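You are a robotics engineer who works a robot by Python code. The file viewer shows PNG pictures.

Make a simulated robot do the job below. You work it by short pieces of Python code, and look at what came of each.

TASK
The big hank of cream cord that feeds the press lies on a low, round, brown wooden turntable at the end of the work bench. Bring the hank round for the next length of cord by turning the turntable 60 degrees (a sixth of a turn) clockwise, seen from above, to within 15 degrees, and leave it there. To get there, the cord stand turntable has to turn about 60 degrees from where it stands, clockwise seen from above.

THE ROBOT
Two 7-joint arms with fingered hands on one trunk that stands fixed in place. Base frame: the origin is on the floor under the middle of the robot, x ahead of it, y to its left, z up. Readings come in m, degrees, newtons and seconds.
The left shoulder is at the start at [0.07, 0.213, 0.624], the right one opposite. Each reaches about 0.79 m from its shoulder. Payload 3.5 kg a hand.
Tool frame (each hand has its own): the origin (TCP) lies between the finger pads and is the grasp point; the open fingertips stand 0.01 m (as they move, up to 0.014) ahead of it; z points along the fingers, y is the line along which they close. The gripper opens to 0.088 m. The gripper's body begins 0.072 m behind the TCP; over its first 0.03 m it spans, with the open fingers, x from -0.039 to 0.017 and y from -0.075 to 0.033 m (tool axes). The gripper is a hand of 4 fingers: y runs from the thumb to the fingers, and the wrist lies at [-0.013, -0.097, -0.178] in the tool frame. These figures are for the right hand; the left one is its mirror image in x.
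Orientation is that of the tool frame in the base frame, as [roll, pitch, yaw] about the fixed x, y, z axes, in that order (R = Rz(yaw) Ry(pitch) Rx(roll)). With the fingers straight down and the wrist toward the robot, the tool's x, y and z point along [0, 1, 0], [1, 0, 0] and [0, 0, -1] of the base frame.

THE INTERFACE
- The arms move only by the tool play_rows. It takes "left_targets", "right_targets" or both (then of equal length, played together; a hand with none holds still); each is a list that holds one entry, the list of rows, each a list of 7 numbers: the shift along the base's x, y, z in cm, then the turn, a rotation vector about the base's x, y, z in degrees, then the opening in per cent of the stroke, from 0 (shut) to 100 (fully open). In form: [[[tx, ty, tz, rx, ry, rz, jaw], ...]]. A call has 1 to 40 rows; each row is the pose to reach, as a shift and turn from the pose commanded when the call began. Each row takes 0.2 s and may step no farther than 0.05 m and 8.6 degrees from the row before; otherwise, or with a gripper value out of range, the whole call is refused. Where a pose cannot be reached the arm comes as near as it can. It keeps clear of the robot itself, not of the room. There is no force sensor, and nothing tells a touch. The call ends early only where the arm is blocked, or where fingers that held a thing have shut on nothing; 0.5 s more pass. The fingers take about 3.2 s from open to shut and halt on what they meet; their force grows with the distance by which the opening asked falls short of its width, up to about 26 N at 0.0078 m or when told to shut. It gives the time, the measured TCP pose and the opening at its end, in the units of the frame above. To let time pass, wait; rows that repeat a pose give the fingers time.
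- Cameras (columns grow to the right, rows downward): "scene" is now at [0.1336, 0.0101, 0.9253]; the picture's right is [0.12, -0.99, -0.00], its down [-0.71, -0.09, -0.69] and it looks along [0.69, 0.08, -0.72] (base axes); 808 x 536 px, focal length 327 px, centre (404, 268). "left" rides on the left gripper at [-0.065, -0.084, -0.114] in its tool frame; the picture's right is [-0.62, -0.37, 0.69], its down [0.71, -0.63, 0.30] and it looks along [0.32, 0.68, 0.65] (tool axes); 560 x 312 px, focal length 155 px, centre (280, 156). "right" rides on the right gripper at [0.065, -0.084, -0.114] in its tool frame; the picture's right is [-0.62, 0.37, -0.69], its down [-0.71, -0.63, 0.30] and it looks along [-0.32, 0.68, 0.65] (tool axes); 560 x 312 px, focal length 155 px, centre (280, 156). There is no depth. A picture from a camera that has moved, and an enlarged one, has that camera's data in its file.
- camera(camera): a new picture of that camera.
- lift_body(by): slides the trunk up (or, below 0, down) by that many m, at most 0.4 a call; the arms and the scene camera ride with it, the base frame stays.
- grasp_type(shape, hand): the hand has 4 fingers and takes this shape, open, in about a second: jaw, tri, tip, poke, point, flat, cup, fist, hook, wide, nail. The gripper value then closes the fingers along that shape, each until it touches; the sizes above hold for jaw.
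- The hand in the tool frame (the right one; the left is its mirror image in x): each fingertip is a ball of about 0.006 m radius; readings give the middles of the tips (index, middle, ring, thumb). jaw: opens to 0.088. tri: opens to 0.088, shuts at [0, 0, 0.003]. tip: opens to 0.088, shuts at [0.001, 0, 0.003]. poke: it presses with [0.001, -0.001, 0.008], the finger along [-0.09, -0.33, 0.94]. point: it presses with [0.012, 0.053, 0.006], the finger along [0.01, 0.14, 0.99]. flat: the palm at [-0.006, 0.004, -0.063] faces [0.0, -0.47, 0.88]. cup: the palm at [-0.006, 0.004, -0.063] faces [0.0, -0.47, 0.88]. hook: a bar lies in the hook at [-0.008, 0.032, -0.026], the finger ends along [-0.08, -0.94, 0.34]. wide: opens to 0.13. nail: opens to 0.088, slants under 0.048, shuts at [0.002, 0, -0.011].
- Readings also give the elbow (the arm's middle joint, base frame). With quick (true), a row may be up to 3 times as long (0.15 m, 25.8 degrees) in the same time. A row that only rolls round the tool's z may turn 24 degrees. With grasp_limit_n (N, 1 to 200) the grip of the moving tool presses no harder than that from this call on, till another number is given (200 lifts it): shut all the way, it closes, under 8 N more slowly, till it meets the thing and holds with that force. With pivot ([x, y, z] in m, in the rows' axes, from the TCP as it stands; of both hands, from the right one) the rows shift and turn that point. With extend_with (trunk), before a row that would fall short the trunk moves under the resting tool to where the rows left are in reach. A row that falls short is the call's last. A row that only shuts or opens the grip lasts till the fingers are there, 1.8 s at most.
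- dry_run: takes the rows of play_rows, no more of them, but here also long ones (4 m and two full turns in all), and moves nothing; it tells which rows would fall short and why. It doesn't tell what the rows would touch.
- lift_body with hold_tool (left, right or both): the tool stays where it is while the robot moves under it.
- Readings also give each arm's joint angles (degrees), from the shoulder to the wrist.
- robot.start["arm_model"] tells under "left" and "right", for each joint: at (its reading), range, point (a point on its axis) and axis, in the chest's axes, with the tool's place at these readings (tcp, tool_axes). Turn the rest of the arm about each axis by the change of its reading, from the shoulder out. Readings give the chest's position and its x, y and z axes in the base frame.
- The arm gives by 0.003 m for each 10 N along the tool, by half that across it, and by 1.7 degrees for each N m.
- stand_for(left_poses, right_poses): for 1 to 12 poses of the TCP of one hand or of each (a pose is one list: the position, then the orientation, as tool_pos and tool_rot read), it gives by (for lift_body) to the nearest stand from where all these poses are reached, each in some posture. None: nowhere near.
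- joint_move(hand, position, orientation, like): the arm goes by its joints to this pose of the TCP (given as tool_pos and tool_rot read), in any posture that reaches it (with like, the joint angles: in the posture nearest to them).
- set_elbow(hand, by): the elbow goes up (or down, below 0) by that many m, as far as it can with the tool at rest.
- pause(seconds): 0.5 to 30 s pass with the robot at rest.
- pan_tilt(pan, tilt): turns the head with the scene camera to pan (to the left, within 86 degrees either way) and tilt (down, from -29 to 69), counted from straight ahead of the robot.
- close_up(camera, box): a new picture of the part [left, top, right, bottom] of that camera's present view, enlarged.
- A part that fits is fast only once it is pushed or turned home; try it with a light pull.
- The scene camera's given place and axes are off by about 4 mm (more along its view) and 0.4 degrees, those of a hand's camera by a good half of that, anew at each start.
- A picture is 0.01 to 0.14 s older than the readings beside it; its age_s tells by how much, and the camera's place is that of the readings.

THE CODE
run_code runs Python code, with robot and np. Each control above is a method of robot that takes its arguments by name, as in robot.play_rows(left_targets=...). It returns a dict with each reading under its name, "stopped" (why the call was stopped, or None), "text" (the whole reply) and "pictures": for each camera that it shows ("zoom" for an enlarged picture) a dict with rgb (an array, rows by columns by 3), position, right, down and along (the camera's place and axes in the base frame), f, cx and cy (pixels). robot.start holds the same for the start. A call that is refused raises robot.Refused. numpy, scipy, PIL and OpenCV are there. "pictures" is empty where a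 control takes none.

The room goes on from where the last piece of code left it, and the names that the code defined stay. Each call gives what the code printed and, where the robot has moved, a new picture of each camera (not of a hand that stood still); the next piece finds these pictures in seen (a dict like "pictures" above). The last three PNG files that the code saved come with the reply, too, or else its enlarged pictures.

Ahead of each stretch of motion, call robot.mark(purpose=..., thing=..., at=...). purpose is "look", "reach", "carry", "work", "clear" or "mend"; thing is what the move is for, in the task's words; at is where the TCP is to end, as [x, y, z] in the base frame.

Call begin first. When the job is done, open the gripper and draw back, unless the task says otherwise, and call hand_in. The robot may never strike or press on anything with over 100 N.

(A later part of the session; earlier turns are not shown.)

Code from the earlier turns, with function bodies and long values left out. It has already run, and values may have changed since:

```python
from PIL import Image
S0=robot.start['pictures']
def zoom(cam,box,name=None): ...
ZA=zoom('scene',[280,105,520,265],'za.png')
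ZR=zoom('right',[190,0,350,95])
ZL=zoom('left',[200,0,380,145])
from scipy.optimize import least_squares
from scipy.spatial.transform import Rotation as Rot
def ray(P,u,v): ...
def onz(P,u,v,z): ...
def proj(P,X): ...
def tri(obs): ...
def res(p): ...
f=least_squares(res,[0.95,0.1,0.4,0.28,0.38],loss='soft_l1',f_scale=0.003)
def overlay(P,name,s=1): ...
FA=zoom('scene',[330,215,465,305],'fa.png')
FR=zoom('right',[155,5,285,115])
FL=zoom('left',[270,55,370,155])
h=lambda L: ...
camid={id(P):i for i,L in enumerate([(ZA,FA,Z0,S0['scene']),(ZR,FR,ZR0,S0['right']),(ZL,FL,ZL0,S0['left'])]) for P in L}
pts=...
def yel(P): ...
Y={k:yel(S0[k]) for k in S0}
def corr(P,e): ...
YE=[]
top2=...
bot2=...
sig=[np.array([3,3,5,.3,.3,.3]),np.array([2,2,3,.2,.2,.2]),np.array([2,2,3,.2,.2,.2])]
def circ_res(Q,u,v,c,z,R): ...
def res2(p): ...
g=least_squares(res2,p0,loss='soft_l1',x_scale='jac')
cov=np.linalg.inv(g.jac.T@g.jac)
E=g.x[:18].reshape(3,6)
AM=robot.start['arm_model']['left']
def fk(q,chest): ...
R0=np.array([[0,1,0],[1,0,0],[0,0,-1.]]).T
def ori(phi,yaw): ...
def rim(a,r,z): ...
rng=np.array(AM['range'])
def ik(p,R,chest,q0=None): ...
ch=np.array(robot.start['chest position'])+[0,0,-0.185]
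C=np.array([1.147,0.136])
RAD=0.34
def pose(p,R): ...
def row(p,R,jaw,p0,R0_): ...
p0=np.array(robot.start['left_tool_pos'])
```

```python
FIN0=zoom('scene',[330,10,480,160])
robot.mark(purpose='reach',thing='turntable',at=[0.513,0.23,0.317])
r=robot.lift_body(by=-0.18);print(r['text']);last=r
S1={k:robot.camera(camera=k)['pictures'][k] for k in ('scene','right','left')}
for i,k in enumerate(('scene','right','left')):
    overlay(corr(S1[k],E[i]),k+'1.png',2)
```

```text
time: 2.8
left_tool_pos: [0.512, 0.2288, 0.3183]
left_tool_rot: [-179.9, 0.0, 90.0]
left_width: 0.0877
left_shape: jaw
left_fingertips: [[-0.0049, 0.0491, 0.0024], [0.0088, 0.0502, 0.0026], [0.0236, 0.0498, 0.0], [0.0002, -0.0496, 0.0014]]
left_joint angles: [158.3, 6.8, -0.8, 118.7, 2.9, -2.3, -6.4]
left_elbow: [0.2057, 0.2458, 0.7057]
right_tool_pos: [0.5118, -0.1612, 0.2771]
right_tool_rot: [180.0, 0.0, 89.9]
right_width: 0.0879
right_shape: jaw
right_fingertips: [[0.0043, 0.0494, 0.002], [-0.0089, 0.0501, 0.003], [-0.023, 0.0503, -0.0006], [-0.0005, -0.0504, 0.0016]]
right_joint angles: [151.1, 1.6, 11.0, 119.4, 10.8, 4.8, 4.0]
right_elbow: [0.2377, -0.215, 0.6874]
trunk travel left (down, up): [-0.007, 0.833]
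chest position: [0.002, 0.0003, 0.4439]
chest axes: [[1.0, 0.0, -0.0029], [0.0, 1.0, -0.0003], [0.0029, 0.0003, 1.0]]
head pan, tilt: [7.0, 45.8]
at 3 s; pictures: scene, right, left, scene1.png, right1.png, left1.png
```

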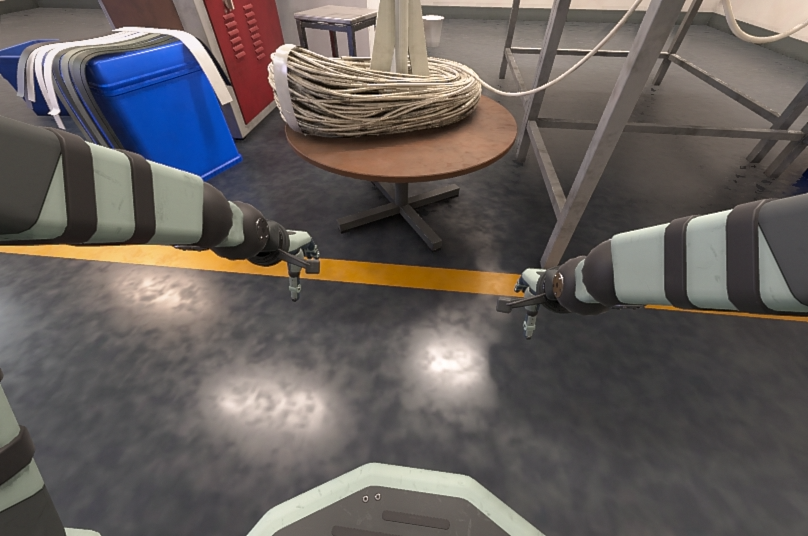

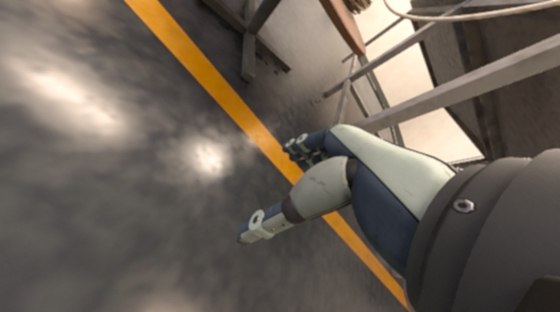

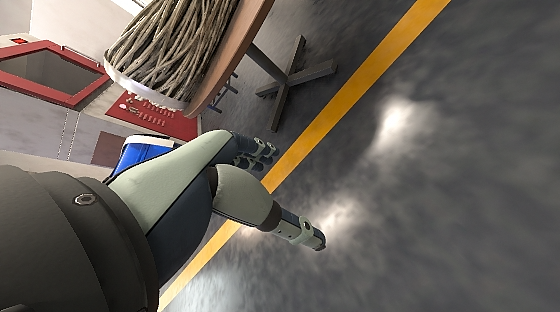

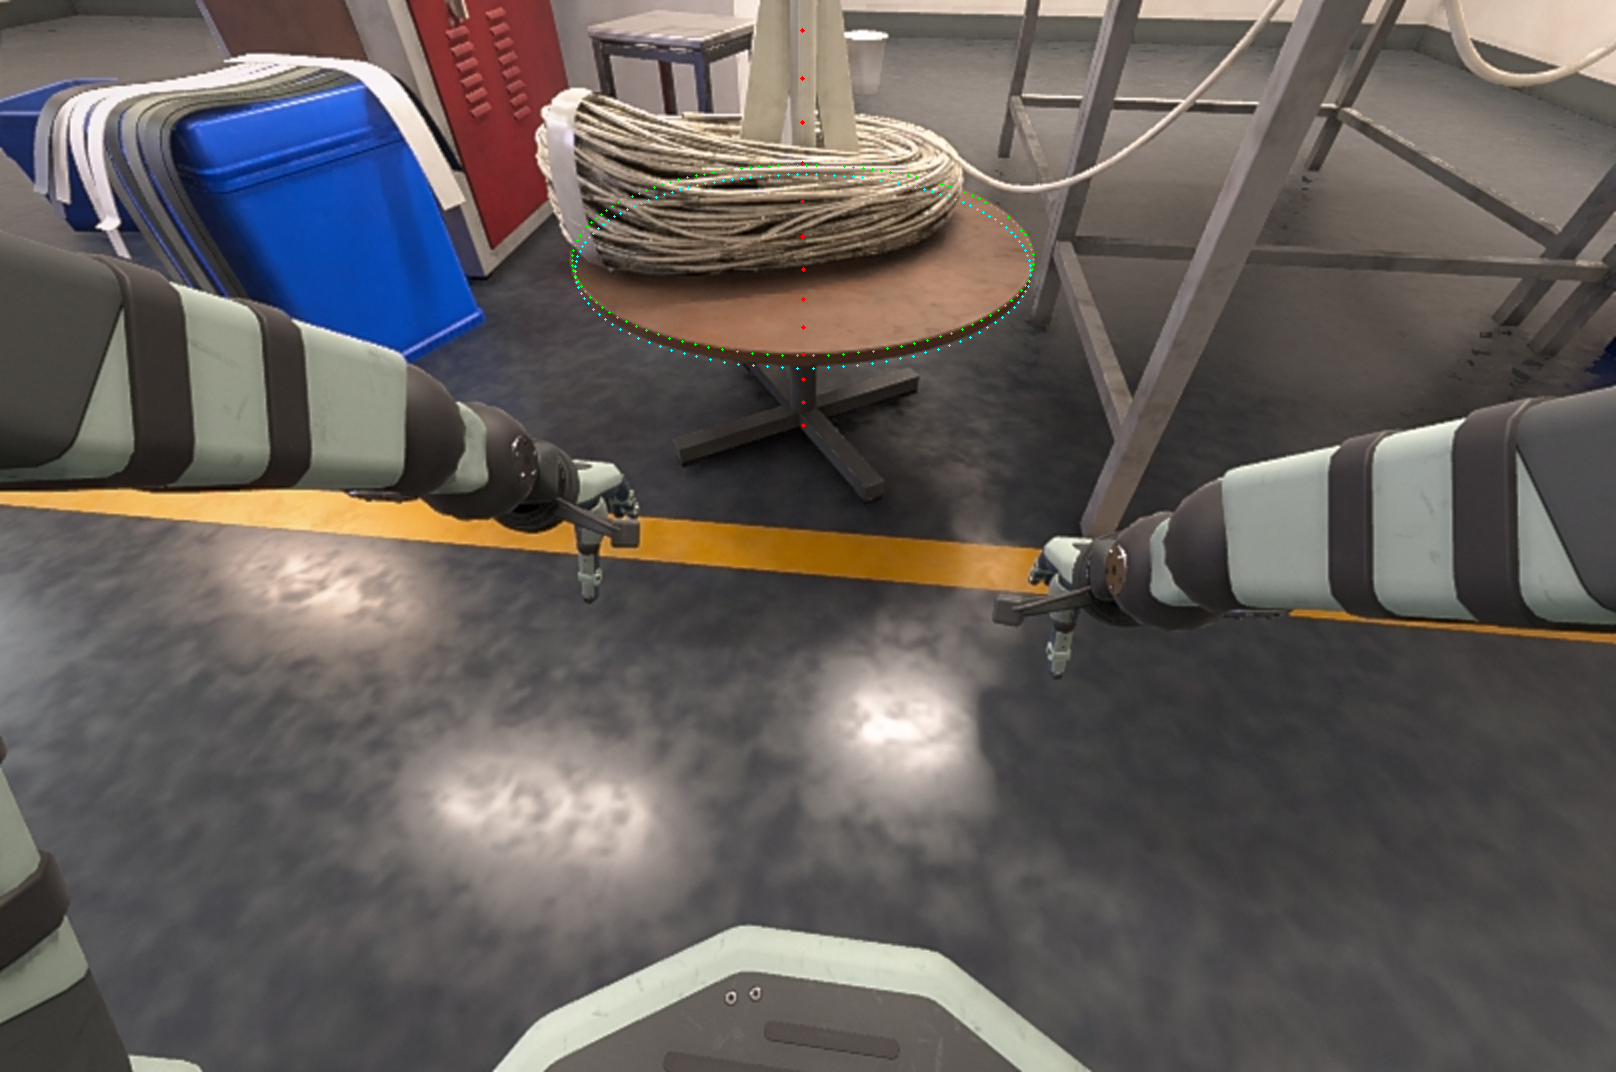

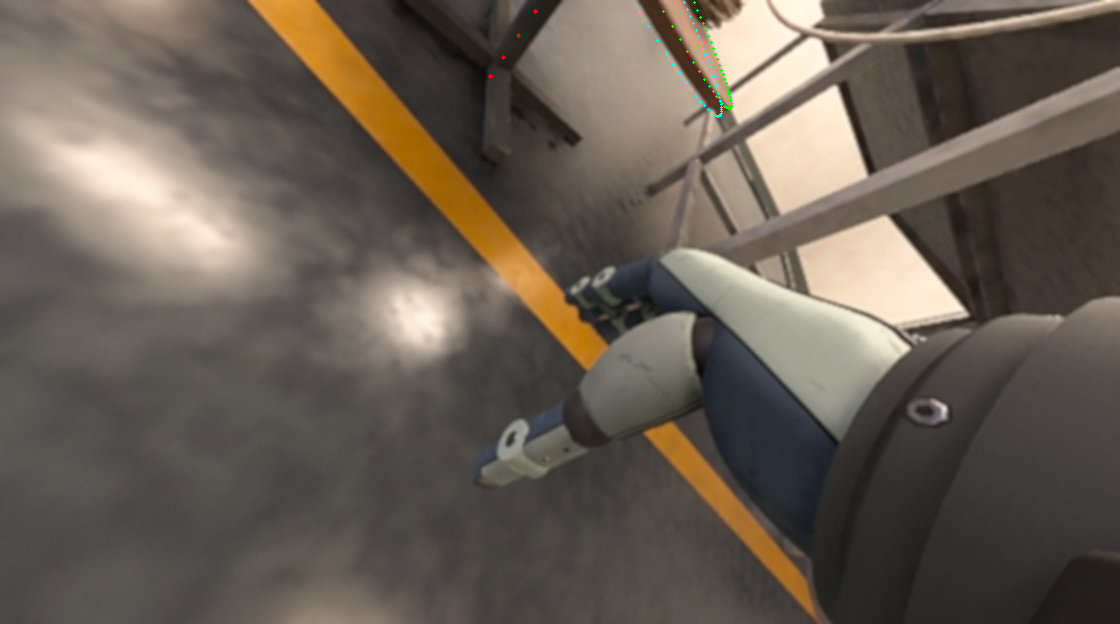

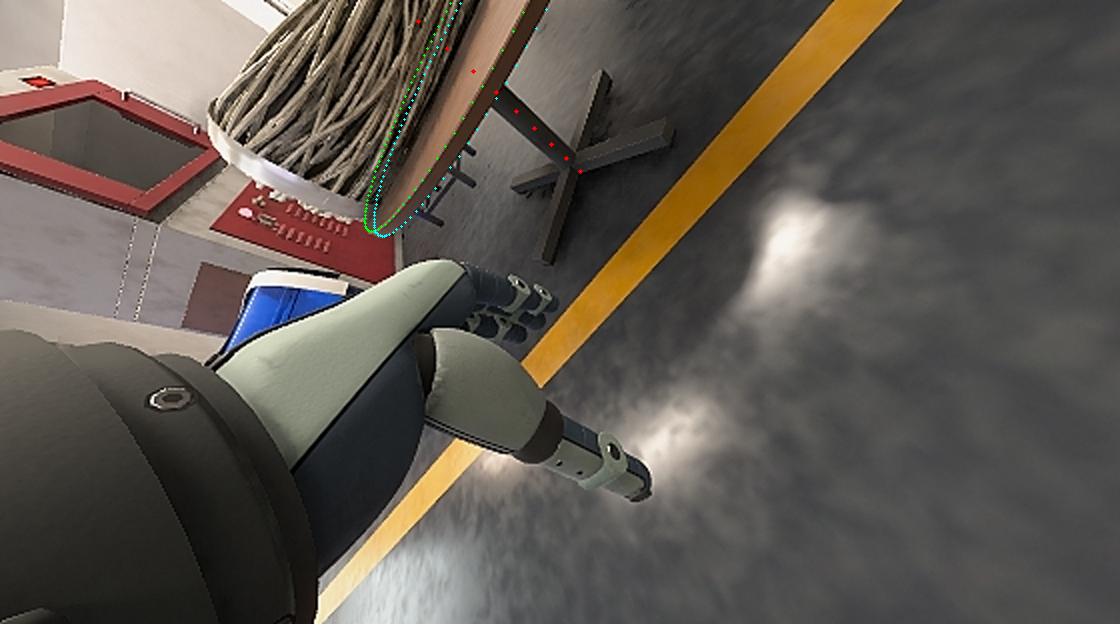

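```python
A1=zoom('scene',[260,20,530,200],'a1.png')
A1r=zoom('scene',[385,95,520,185]);A1l=zoom('scene',[280,100,415,190]);A1f=zoom('scene',[330,165,465,255]);A1t=zoom('scene',[335,0,470,90])
R1=zoom('right',[290,0,400,62]);L1=zoom('left',[150,0,330,125])
Image.fromarray(R1['rgb']).resize((1120,624),Image.LANCZOS).save('r1.png')
Image.fromarray(L1['rgb']).resize((1120,624),Image.LANCZOS).save('l1.png')
```

```text
at 3 s; pictures: a1.png, r1.png, l1.png
```

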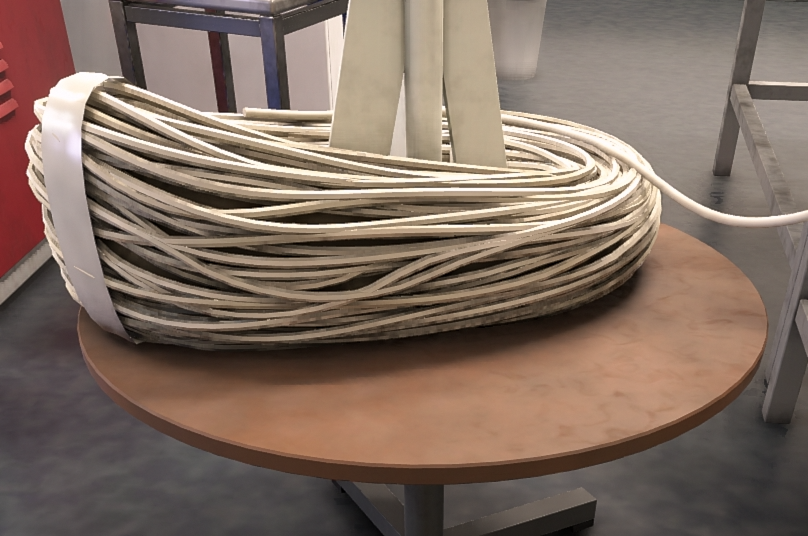

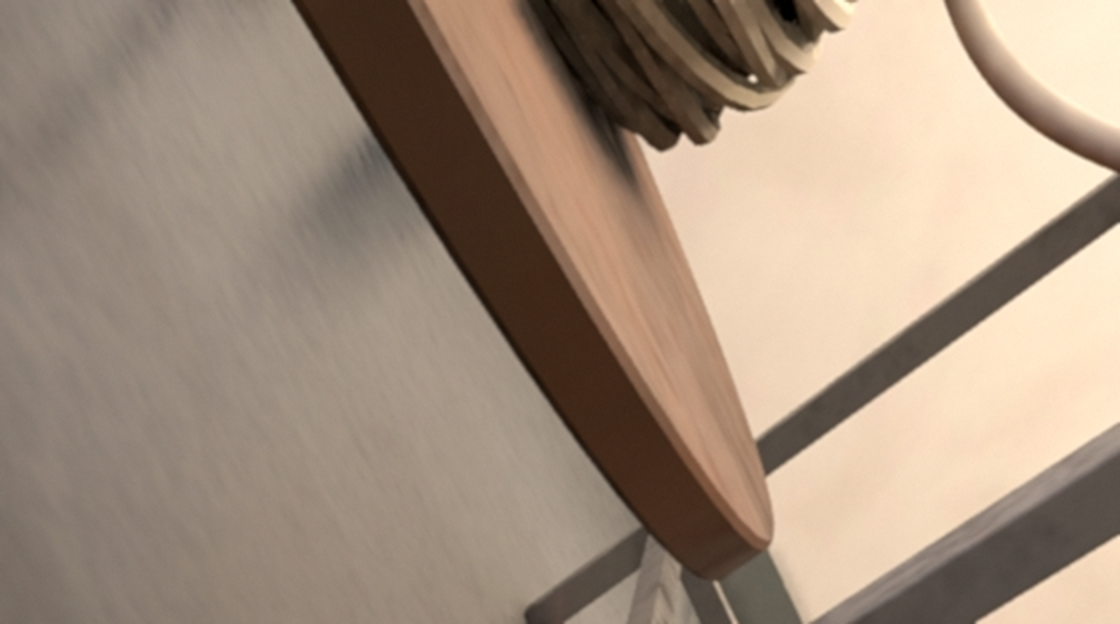

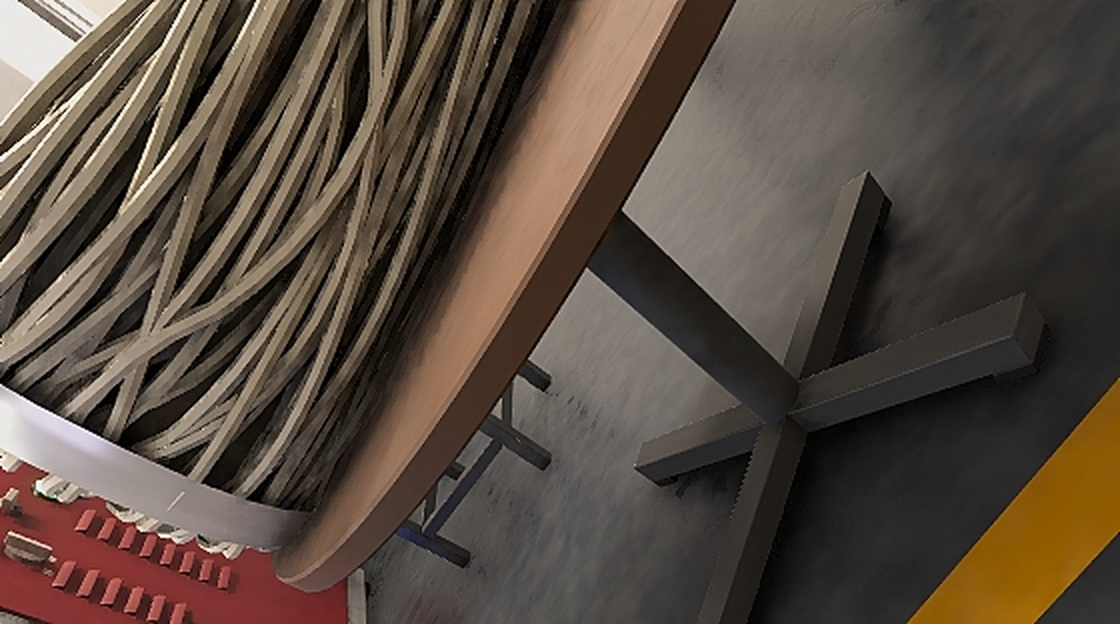

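```python
for n,P,gn in (('a1r',A1r,1.3),('a1l',A1l,1.3),('a1f',A1f,2)):
    Image.fromarray(np.clip(P['rgb']*float(gn),0,255).astype(np.uint8)).save(n+'.png')
```

```text
at 3 s; pictures: a1r.png, a1l.png, a1f.png
```

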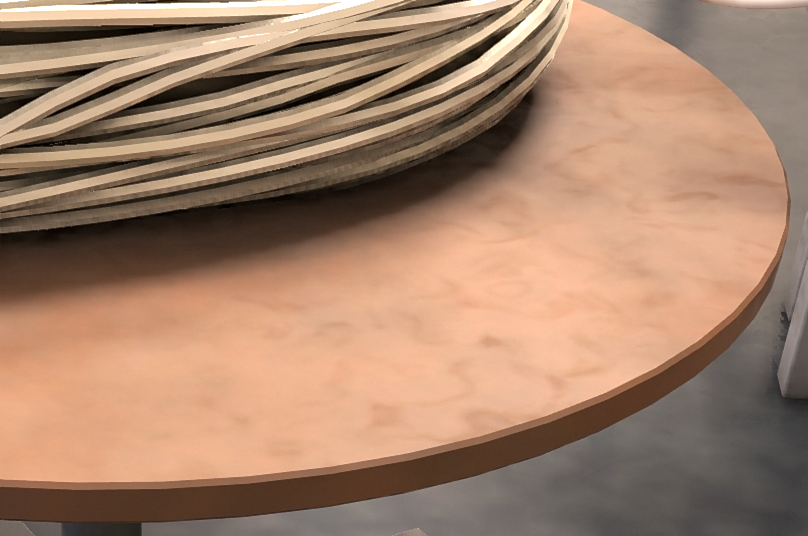

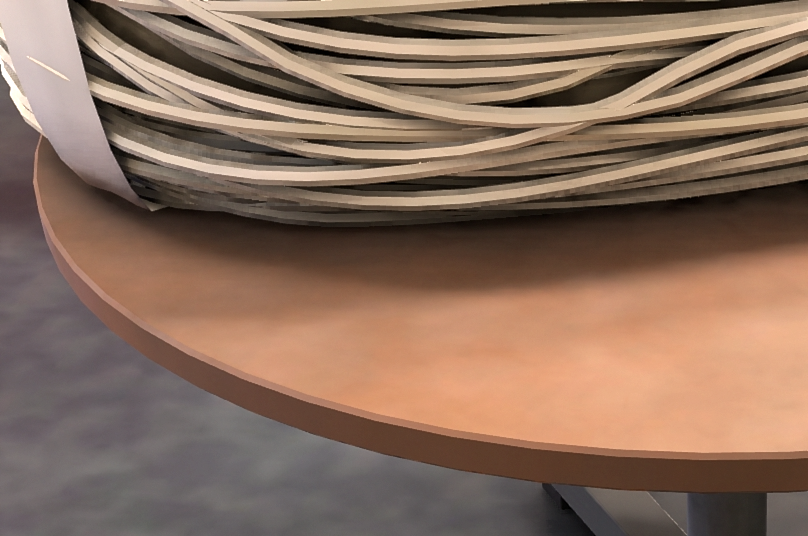

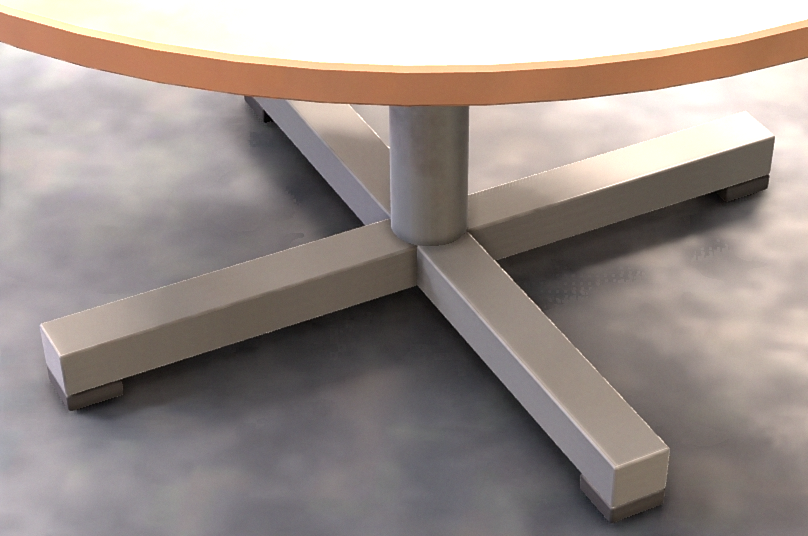

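```python
from scipy.ndimage import map_coordinates,gaussian_filter
for i,L in enumerate([(A1,A1r,A1l,A1f),(R1,),(L1,)]):
    for P in L: camid[id(P)]=i
pts[0]+=[(A1f,614,468),(L1,1012/2,336/2)];pts[1]+=[(A1f,669,447),(L1,1025/2,292/2)];pts[2]+=[(A1f,612,508),(L1,1034/2,363/2)]
pts[3]+=[(A1f,60,357)];pts[4]+=[(A1f,40,324)];pts[5]+=[(A1f,417,246),(L1,790/2,412/2)]
top2+=[(A1f,[(10,14),(130,45),(260,65),(420,72),(560,66),(700,48),(800,27)]),(A1r,[(400,462),(600,398),(700,346),(789,210)]),(A1l,[(34,180),(130,328),(300,406)]),
(R1,h([(410,5),(500,165),(600,335),(700,487),(752,546)])),(L1,h([(683,5),(600,160),(520,293),(440,421),(360,530)]))]
bot2+=[(A1f,[(10,45),(130,77),(260,97),(500,104),(700,80),(800,58)]),(A1r,[(400,494),(600,429),(700,372)]),(A1l,[(130,350),(300,431)]),
(R1,h([(297,5),(400,170),(500,325),(600,467),(680,561)])),(L1,h([(732,5),(660,140),(560,305),(480,428),(400,528)]))]
def snap(P,u,v,z):
    Q=corr(P,E[camid[id(P)]])
    a=np.radians(np.arange(60,300,0.25));uv=proj(Q,np.c_[C[0]+RAD*np.cos(a),C[1]+RAD*np.sin(a),np.full(len(a),z)])
    i=np.clip(np.argmin(((uv-[u,v])**2).sum(1)),1,len(a)-2);t=uv[i+1]-uv[i-1];t/=np.linalg.norm(t);n=np.array([-t[1],t[0]])
    s=np.arange(-3.5,3.6,0.25);im=gaussian_filter(P['rgb'].astype(float),(0.7,0.7,0))
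    pr=np.mean([[map_coordinates(im[...,c],[v-.5+s*n[1]+k*t[1],u-.5+s*n[0]+k*t[0]],order=1,mode='nearest') for c in range(3)] for k in range(-4,5)],0)
    gr=gaussian_filter(np.linalg.norm(np.gradient(pr,axis=1),axis=0),2);j=np.argmax(gr)
    return (u+s[j]*n[0],v+s[j]*n[1])
top2=[(P,[snap(P,u,v,0.347) for u,v in pp]) for P,pp in top2];bot2=[(P,[snap(P,u,v,0.335) for u,v in pp]) for P,pp in bot2]
g=least_squares(res2,g.x,loss='cauchy',x_scale='jac')
cov=np.linalg.inv(g.jac.T@g.jac)
print(np.round(g.x[:18].reshape(3,6),2));print(g.x[18:26],np.sqrt(np.diag(cov))[18:23]);print(g.x[26:].reshape(-1,3));print(np.round(res2(g.x)[-90:],1))
E=g.x[:18].reshape(3,6)
C=g.x[18:20].copy();ZT=g.x[20]+0.002;RAD=g.x[21];ZB=g.x[22]-0.002
print(C,RAD,ZT,ZB,C[0]-RAD)
```

```text
[[ 0.43 -7.62  1.7   0.08  0.25 -0.  ]
 [-0.83  1.17  1.41 -0.16  0.15  0.02]
 [-1.35  0.09 -1.54 -0.13 -0.25 -0.16]]
[ 1.15453097  0.13808371  0.35027072  0.34310738  0.33517102  0.78302413
  0.87166155 -0.00807115] [0.0033314  0.00358758 0.00260391 0.00156535 0.00259149]
[[ 0.94077328  0.00965626  0.04095959]
 [ 0.96206689 -0.01997364  0.04092283]
 [ 0.9392943   0.00919302  0.01170976]
 [ 0.99871369  0.33361966  0.04083927]
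 [ 1.02770356  0.35393279  0.04099378]
 [ 1.13009132  0.14182357  0.04185654]]
[ 0.5  0.5  0.5  0.5  0.6  0.6  0.7 -1.1 -0.3  0.1  0.8  2.3  6.1 17.7
 14.1 -2.6  1.4 -4.8 -4.3 -0.   0.2  0.5  0.8 -3.9 -0.  -0.1 -0.1  0.
  0.1  0.1  0.2  0.2 -2.   0.7 -0.5  0.2  2.2  0.8 -1.3 -0.8 -0.4  0.3
  1.  -0.3 -6.3 -0.4 -0.2  0.1 -0.1 -0.1  0.2  0.   0.1  0.1  0.2 -0.9
  0.4 -0.6 -0.1 -0.7 -0.8 -0.1 -1.3  0.1 -0.8 -0.7 -0.  -0.2  0.4 -0.5
 -0.5 -0.4 -0.2 -0.3 -0.  -0.1 -0.1  0.  -0.5 -0.6 -0.1  0.2  0.1  0.7
  1.4  0.3  0.9  0.8  0.9 -1.7]
[1.15453097 0.13808371] 0.3431073824443929 0.3522707209879955 0.33317102383346353 0.8114235829074632
at 3 s; pictures: none, as the robot has not moved
```

```python
from scipy.spatial.transform import Slerp
p0=np.array(last['left_tool_pos']);ZM=(ZT+ZB)/2+0.001
ch=np.array(last['chest position'])
sh=fk(last['left_joint angles'],ch)[2][1];AC=np.degrees(np.arctan2(sh[1]-C[1],sh[0]-C[0]));print(sh,AC)
for phi in (15,20,24,28,32):
    for dep in (0.014,0.017,0.020):
        R=ori(phi,0)
        rows=[row(rim(AC+15,RAD+0.05,ZM),R,55,p0,R0)]+[row(rim(a,RAD-dep,ZM),R,55,p0,R0) for a in AC+np.array([15,10,5,0,-5,-10,-15])]
        t=robot.dry_run(left_targets=[rows])['text'].split('\n')[0]
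        print(phi,dep,[(round(ik(rim(a,RAD-dep,ZM),R,ch)[0][3])) for a in (AC+15,AC,AC-15)],t[:170])
TH=zoom('scene',[255,220,345,310],'th.png')
TL=zoom('left',[190,120,350,270]);Image.fromarray(TL['rgb']).resize((1120,624),Image.LANCZOS).save('tl.png')
```

```text
[0.07020116 0.21300012 0.44403841] 176.04771214783113
15 0.014 [11, 34, 11] left hand would fall short: row 2, 8 (row 2: the arm is stretched; short by 0.005 m and 0.0 degrees; no clear posture reaches the last pose from here; with extend_with th
15 0.017 [11, 31, 11] left hand would fall short: row 2, 8 (row 2: the arm is stretched; short by 0.008 m and 0.0 degrees; no clear posture reaches the last pose from here; with extend_with th
15 0.02 [11, 28, 11] left hand would fall short: row 2, 8 (row 2: the arm is stretched; short by 0.011 m and 0.0 degrees; no clear posture reaches the last pose from here; with extend_with th
20 0.014 [21, 41, 22] every row is in reach
20 0.017 [11, 38, 12] every row is in reach
20 0.02 [11, 36, 11] left hand would fall short: row 2, 8 (row 2: the arm is stretched; short by 0.003 m and 0.0 degrees; no clear posture reaches the last pose from here; with extend_with th
24 0.014 [27, 44, 29] every row is in reach
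24 0.017 [24, 42, 25] every row is in reach
24 0.02 [18, 40, 20] every row is in reach
28 0.014 [31, 46, 32] every row is in reach
28 0.017 [28, 44, 29] every row is in reach
28 0.02 [24, 42, 26] every row is in reach
32 0.014 [33, 48, 34] every row is in reach
32 0.017 [30, 46, 32] every row is in reach
32 0.02 [26, 44, 29] every row is in reach
at 3 s; pictures: scene, th.png, tl.png
```

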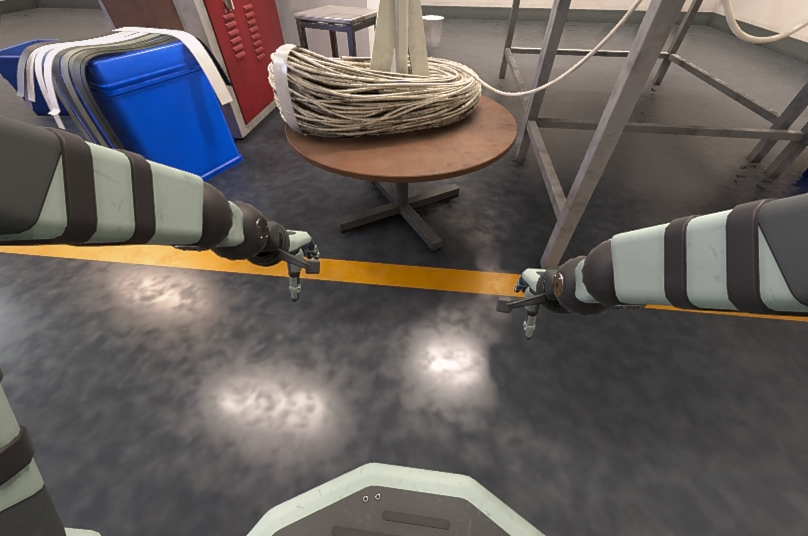

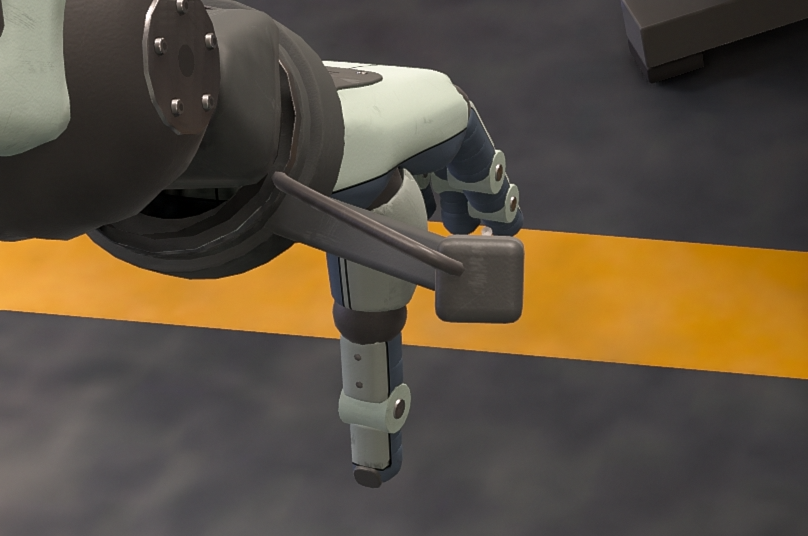

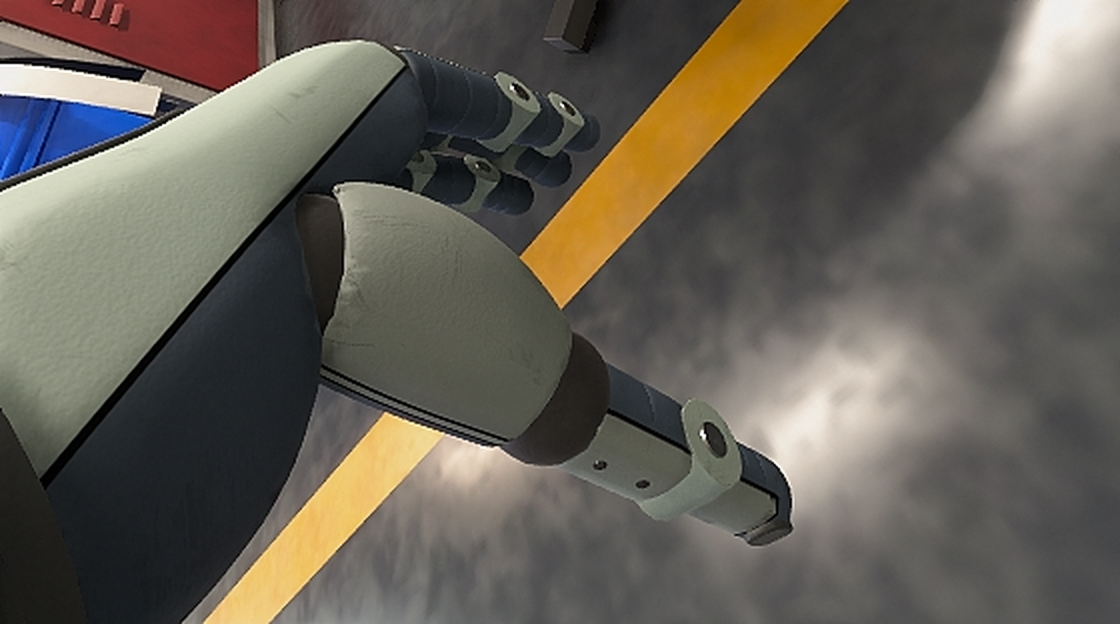

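```python
RG=ori(24,0);DEP=0.017
cur=dict(p=p0.copy(),R=R0.copy())
def play(poses,dry=False,**kw):
    global last
    rows=[row(p,R,j,cur['p'],cur['R']) for p,R,j in poses]
    t=robot.dry_run(left_targets=[rows])['text'].split('\n')[0];print(t)
    if dry or not t.startswith('every'): return None
    r=robot.play_rows(left_targets=[rows],**kw);last=r
    cur['p']=np.array(poses[-1][0]);cur['R']=poses[-1][1]
    print('stopped',r['stopped'],'cmd',np.round(cur['p'],4))
    for k in r:
        if k.startswith('left') or k in('time','chest position'): print(k,r[k])
    return r
ease=lambda t:t*t*(3-2*t)
PG=rim(AC+15,RAD-DEP,ZM);PRE=PG-[0.075,0,0]
sl=Slerp([0,1],Rot.from_matrix([R0,RG]))
robot.mark(purpose='reach',thing='turntable rim',at=list(map(float,PG)))
N=12;poses=[]
for i in range(1,N+1):
    s=ease(i/N);m=PRE-[0.07,0,0]
    poses.append(((1-s)**2*p0+2*s*(1-s)*m+s*s*PRE,sl(s).as_matrix(),100-40*s))
r=play(poses)
S2={k:robot.camera(camera=k)['pictures'][k] for k in ('scene','left')}
overlay(corr(S2['left'],E[2]),'l2.png',2.5)
```

```text
every row is in reach
stopped None cmd [0.7595 0.0756 0.3437]
time 5.6
left_tool_pos [0.7601, 0.0759, 0.342]
left_tool_rot [114.0, 0.1, 90.0]
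left_width 0.0531
left_shape jaw
left_fingertips [[-0.0045, 0.0319, 0.0026], [0.0091, 0.032, 0.0029], [0.0236, 0.0332, 0.0], [-0.0002, -0.0334, 0.0035]]
left_joint angles [110.9, -11.8, 14.4, 67.6, 27.4, 60.1, 11.3]
left_elbow [0.348, 0.1458, 0.5211]
left joints allow a turn about the tool's z of [20.0, -130.0]
chest position [0.0023, 0.0, 0.4437]
at 6 s; pictures: scene, left, l2.png
```

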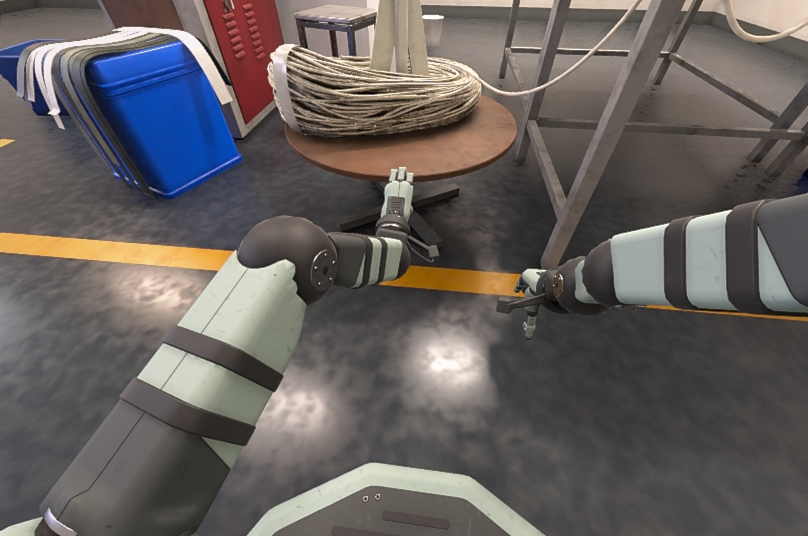

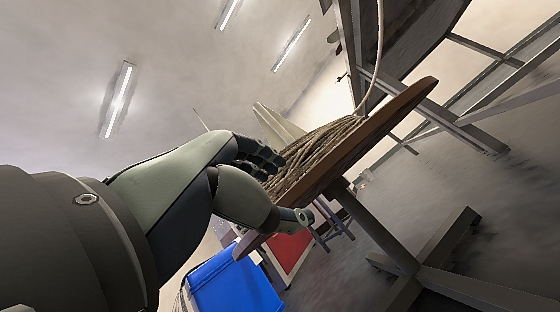

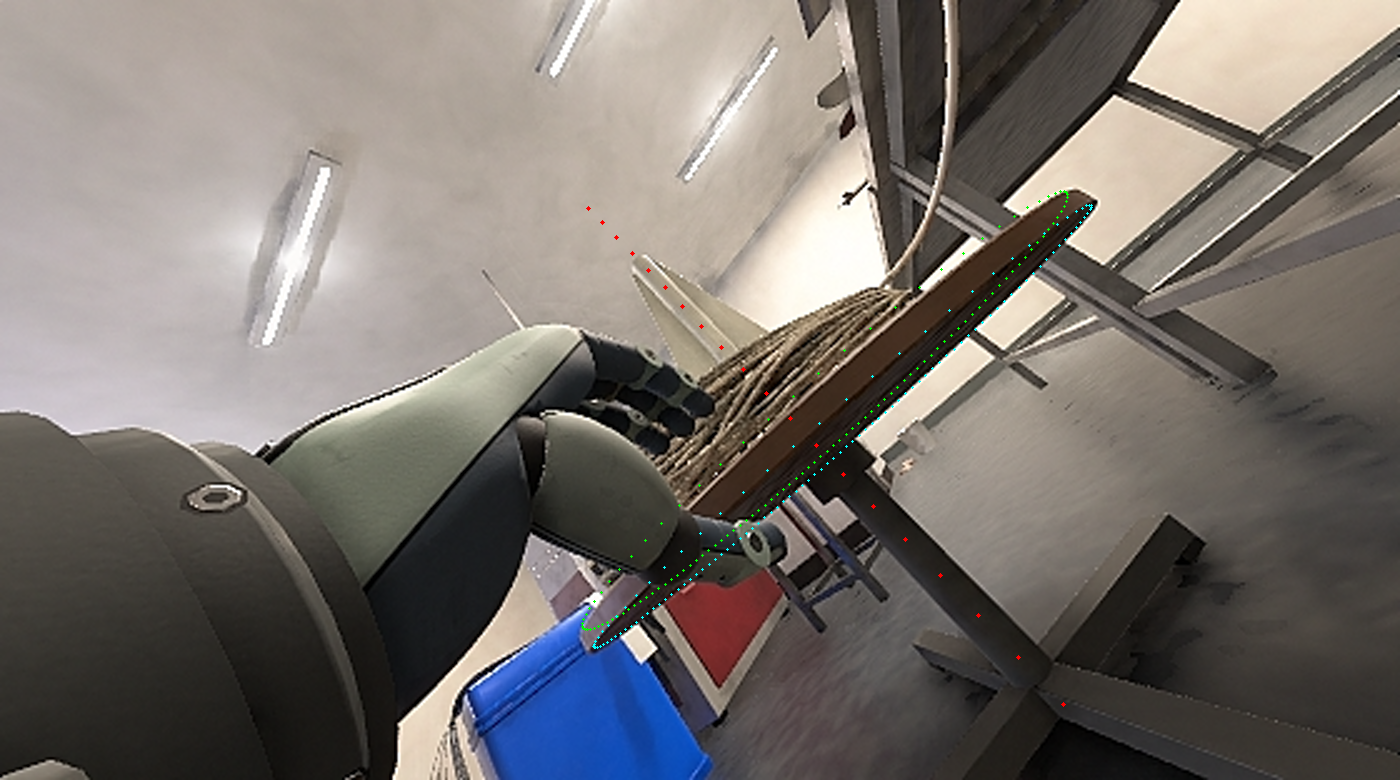

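```python
L2=zoom('left',[260,65,450,215]);L2b=zoom('left',[215,165,345,270])
Image.fromarray(np.clip(L2['rgb']*1.6,0,255).astype(np.uint8)).resize((1120,624),Image.LANCZOS).save('l2a.png')
Image.fromarray(np.clip(L2b['rgb']*1.6,0,255).astype(np.uint8)).resize((1120,624),Image.LANCZOS).save('l2b.png')
print(L2['position'])
```

```text
[0.6225 0.0096 0.3107]
at 6 s; pictures: l2a.png, l2b.png
```

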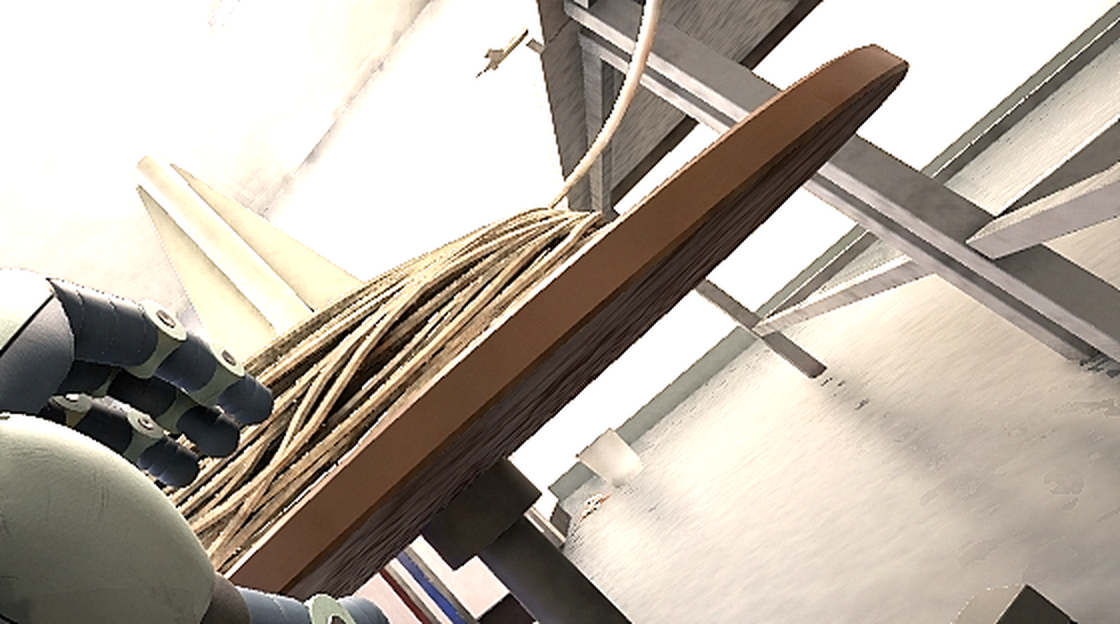

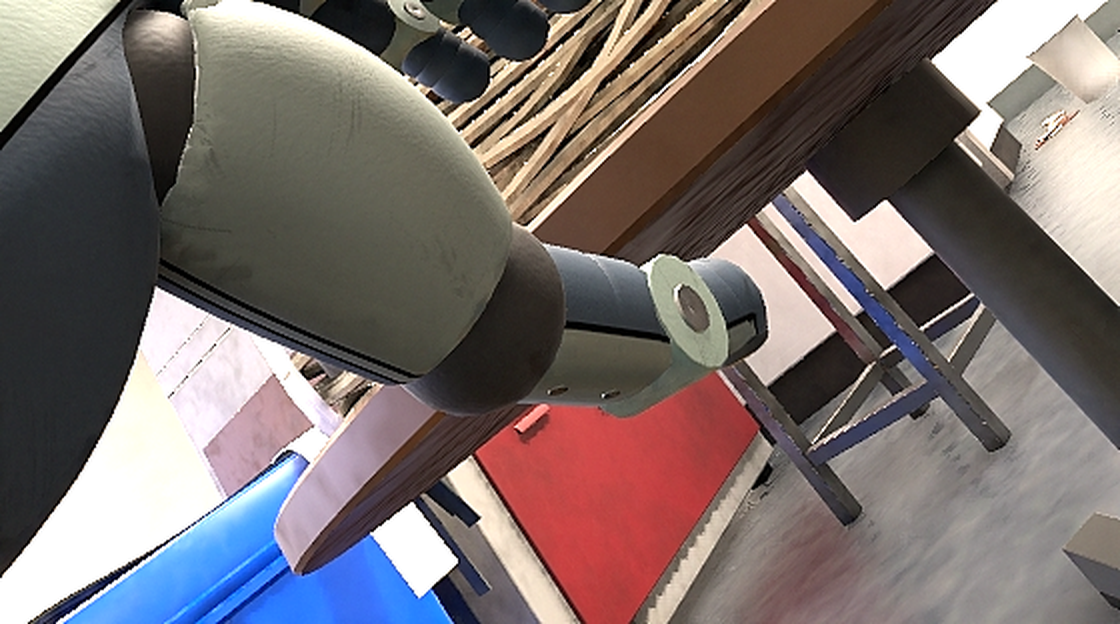

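```python
camid[id(L2)]=2;camid[id(L2b)]=2
top2+=[(L2,h([(235,575),(340,468),(450,362),(560,265),(660,184),(750,117),(830,64)])),(L2b,h([(535,232),(650,116),(760,14),(350,418),(290,492)]))]
bot2+=[(L2,h([(285,587),(400,468),(500,375),(600,288),(700,217),(800,139),(880,81),(906,62)])),(L2b,h([(605,249),(720,138),(850,17),(420,427),(330,522),(298,570)]))]
for S in (top2,bot2):
    for k in (-2,-1):
        P,pp=S[k];S[k]=(P,[snap(P,u,v,0.347 if S is top2 else 0.332) for u,v in pp])
def circ_res(Q,u,v,c,z,R):
    a=np.radians(np.arange(135,250,0.25) if Q['position'][0]>0.6 else np.arange(60,300,0.25))
    uv=proj(Q,np.c_[c[0]+R*np.cos(a),c[1]+R*np.sin(a),np.full(len(a),z)])
    d=uv-[u,v];i=np.clip(np.argmin((d**2).sum(1)),1,len(a)-2);t=uv[i+1]-uv[i-1];t/=np.linalg.norm(t)
    return (d[i,0]*t[1]-d[i,1]*t[0])/Q['f']
g=least_squares(res2,g.x,loss='soft_l1',x_scale='jac')
g=least_squares(res2,g.x,loss='cauchy',x_scale='jac')
cov=np.linalg.inv(g.jac.T@g.jac)
print(np.round(g.x[:18].reshape(3,6),2));print(g.x[18:26],np.sqrt(np.diag(cov))[18:23]);print(g.x[26:].reshape(-1,3));print(np.round(res2(g.x)[-116:],1))
E=g.x[:18].reshape(3,6)
C=g.x[18:20].copy();ZT=g.x[20]+0.002;RAD=g.x[21];ZB=g.x[22]-0.002
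print(C,RAD,ZT,ZB,C[0]-RAD)
overlay(corr(L2,E[2]),'l2.png',2)
```

```text
[[-0.28 -3.3   4.73 -0.04  0.23  0.03]
 [-6.43  1.93  2.19 -0.42  0.08  0.02]
 [ 1.23  1.48  2.99 -0.32 -0.    0.  ]]
[ 1.15337567  0.13854483  0.34339801  0.34388673  0.32904351  0.77579437
  0.86336499 -0.00719604] [0.00207114 0.00329138 0.00093604 0.00138247 0.00093576]
[[ 0.93787229  0.01055159  0.03370858]
 [ 0.95912968 -0.01906402  0.03357372]
 [ 0.93593054  0.01002916  0.00461392]
 [ 0.99634717  0.33454713  0.03351992]
 [ 1.02501973  0.35452381  0.03371183]
 [ 1.12621798  0.14233482  0.03429381]]
[ 0.4  0.5  0.5  0.5  0.5  0.5  0.6 -1.3 -0.9 -0.9 -0.2  1.4  5.2 16.9
 13.5 -3.1  0.3 -5.4 -4.9 -0.7 -0.4 -0.1  0.2 -4.5 -0.3 -0.5 -0.5 -0.3
 -0.3 -0.2 -0.  -0.1 -2.3  0.4 -1.2 -0.1  2.   0.5 -3.2 -2.4 -1.6 -0.6
  0.3 -0.1 -6.3 -0.3 -0.1  0.3  0.3 -8.9  1.5  0.9 -4.5  0.5 -2.4  0.6
  0.4  0.4 -4.9 -2.5  0.3  0.3  0.5  0.4  0.5  0.4  0.4 -0.4  0.8 -0.3
  0.2 -0.4 -0.5 -0.2 -0.9  0.4 -0.5 -0.4  0.2 -0.   0.2 -0.3 -0.3 -0.1
  0.1  0.   0.2  0.2  0.1  0.1 -0.3 -0.4  0.   0.4  0.4  1.1  1.9  2.1
  2.5  2.3  2.4 -0.4  7.3 -2.3 -5.  -4.7 -0.2 -0.  -0.1 -0.3  2.4 -0.4
 -0.1 -0.4 -0.2 -0.2]
[1.15337567 0.13854483] 0.34388673310229023 0.3453980069495816 0.32704350855392816 0.809488935656384
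at 6 s; pictures: l2.png
```

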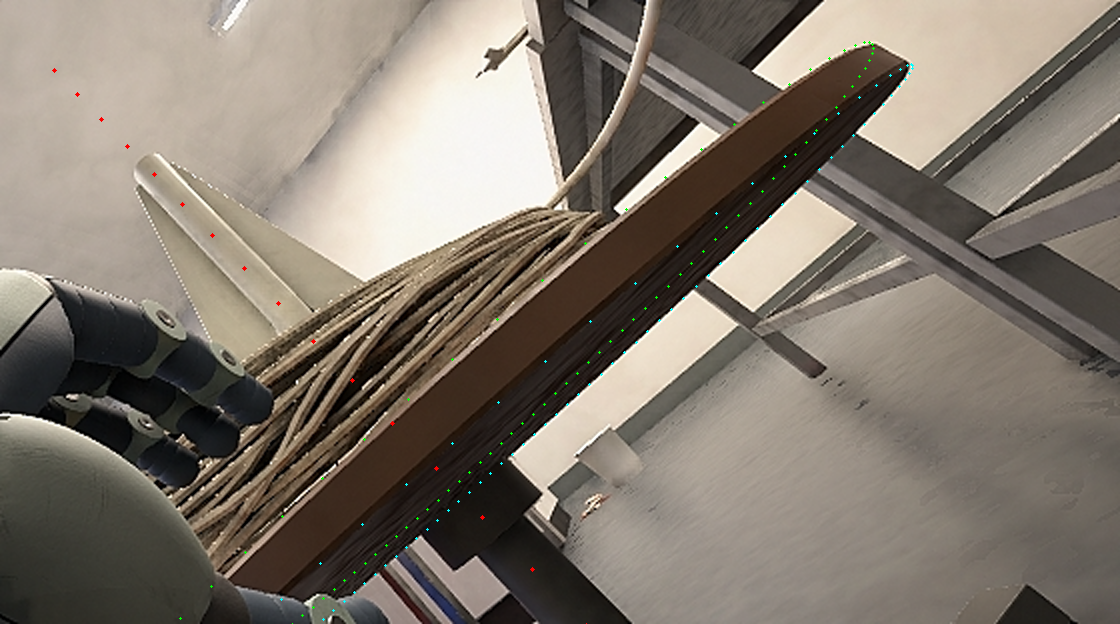

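```python
ZM=0.339
PG=rim(AC+15,RAD-DEP,ZM)
robot.mark(purpose='reach',thing='turntable rim',at=list(map(float,PG)))
ps=cur['p'].copy();N=5
poses=[(ps+(PG-ps)*ease(i/N),RG,60-8*i/N) for i in range(1,N+1)]+[(PG,RG,0)]
r=play(poses,grasp_limit_n=20)
L3=zoom('left',[220,125,360,240]);Image.fromarray(np.clip(L3['rgb']*1.6,0,255).astype(np.uint8)).resize((1120,624),Image.LANCZOS).save('l3.png')
A3=zoom('scene',[340,120,475,210],'a3.png')
```

```text
every row is in reach
stopped None cmd [0.8325 0.0759 0.339 ]
time 9.4
left_tool_pos [0.8337, 0.0762, 0.3377]
left_tool_rot [113.7, -0.1, 90.1]
left_width 0.0189
left_shape jaw
left_fingertips [[-0.0065, 0.0181, 0.0027], [0.0088, 0.0182, 0.0029], [0.023, 0.0173, -0.0004], [-0.0009, -0.0088, 0.0019]]
left_joint angles [89.5, -13.0, 5.7, 22.8, 14.2, 37.6, -0.2]
left_elbow [0.3549, 0.1441, 0.415]
left joints allow a turn about the tool's z of [50.0, -10.0]
chest position [0.0024, 0.0, 0.4437]
at 9 s; pictures: scene, left, l3.png, a3.png
```

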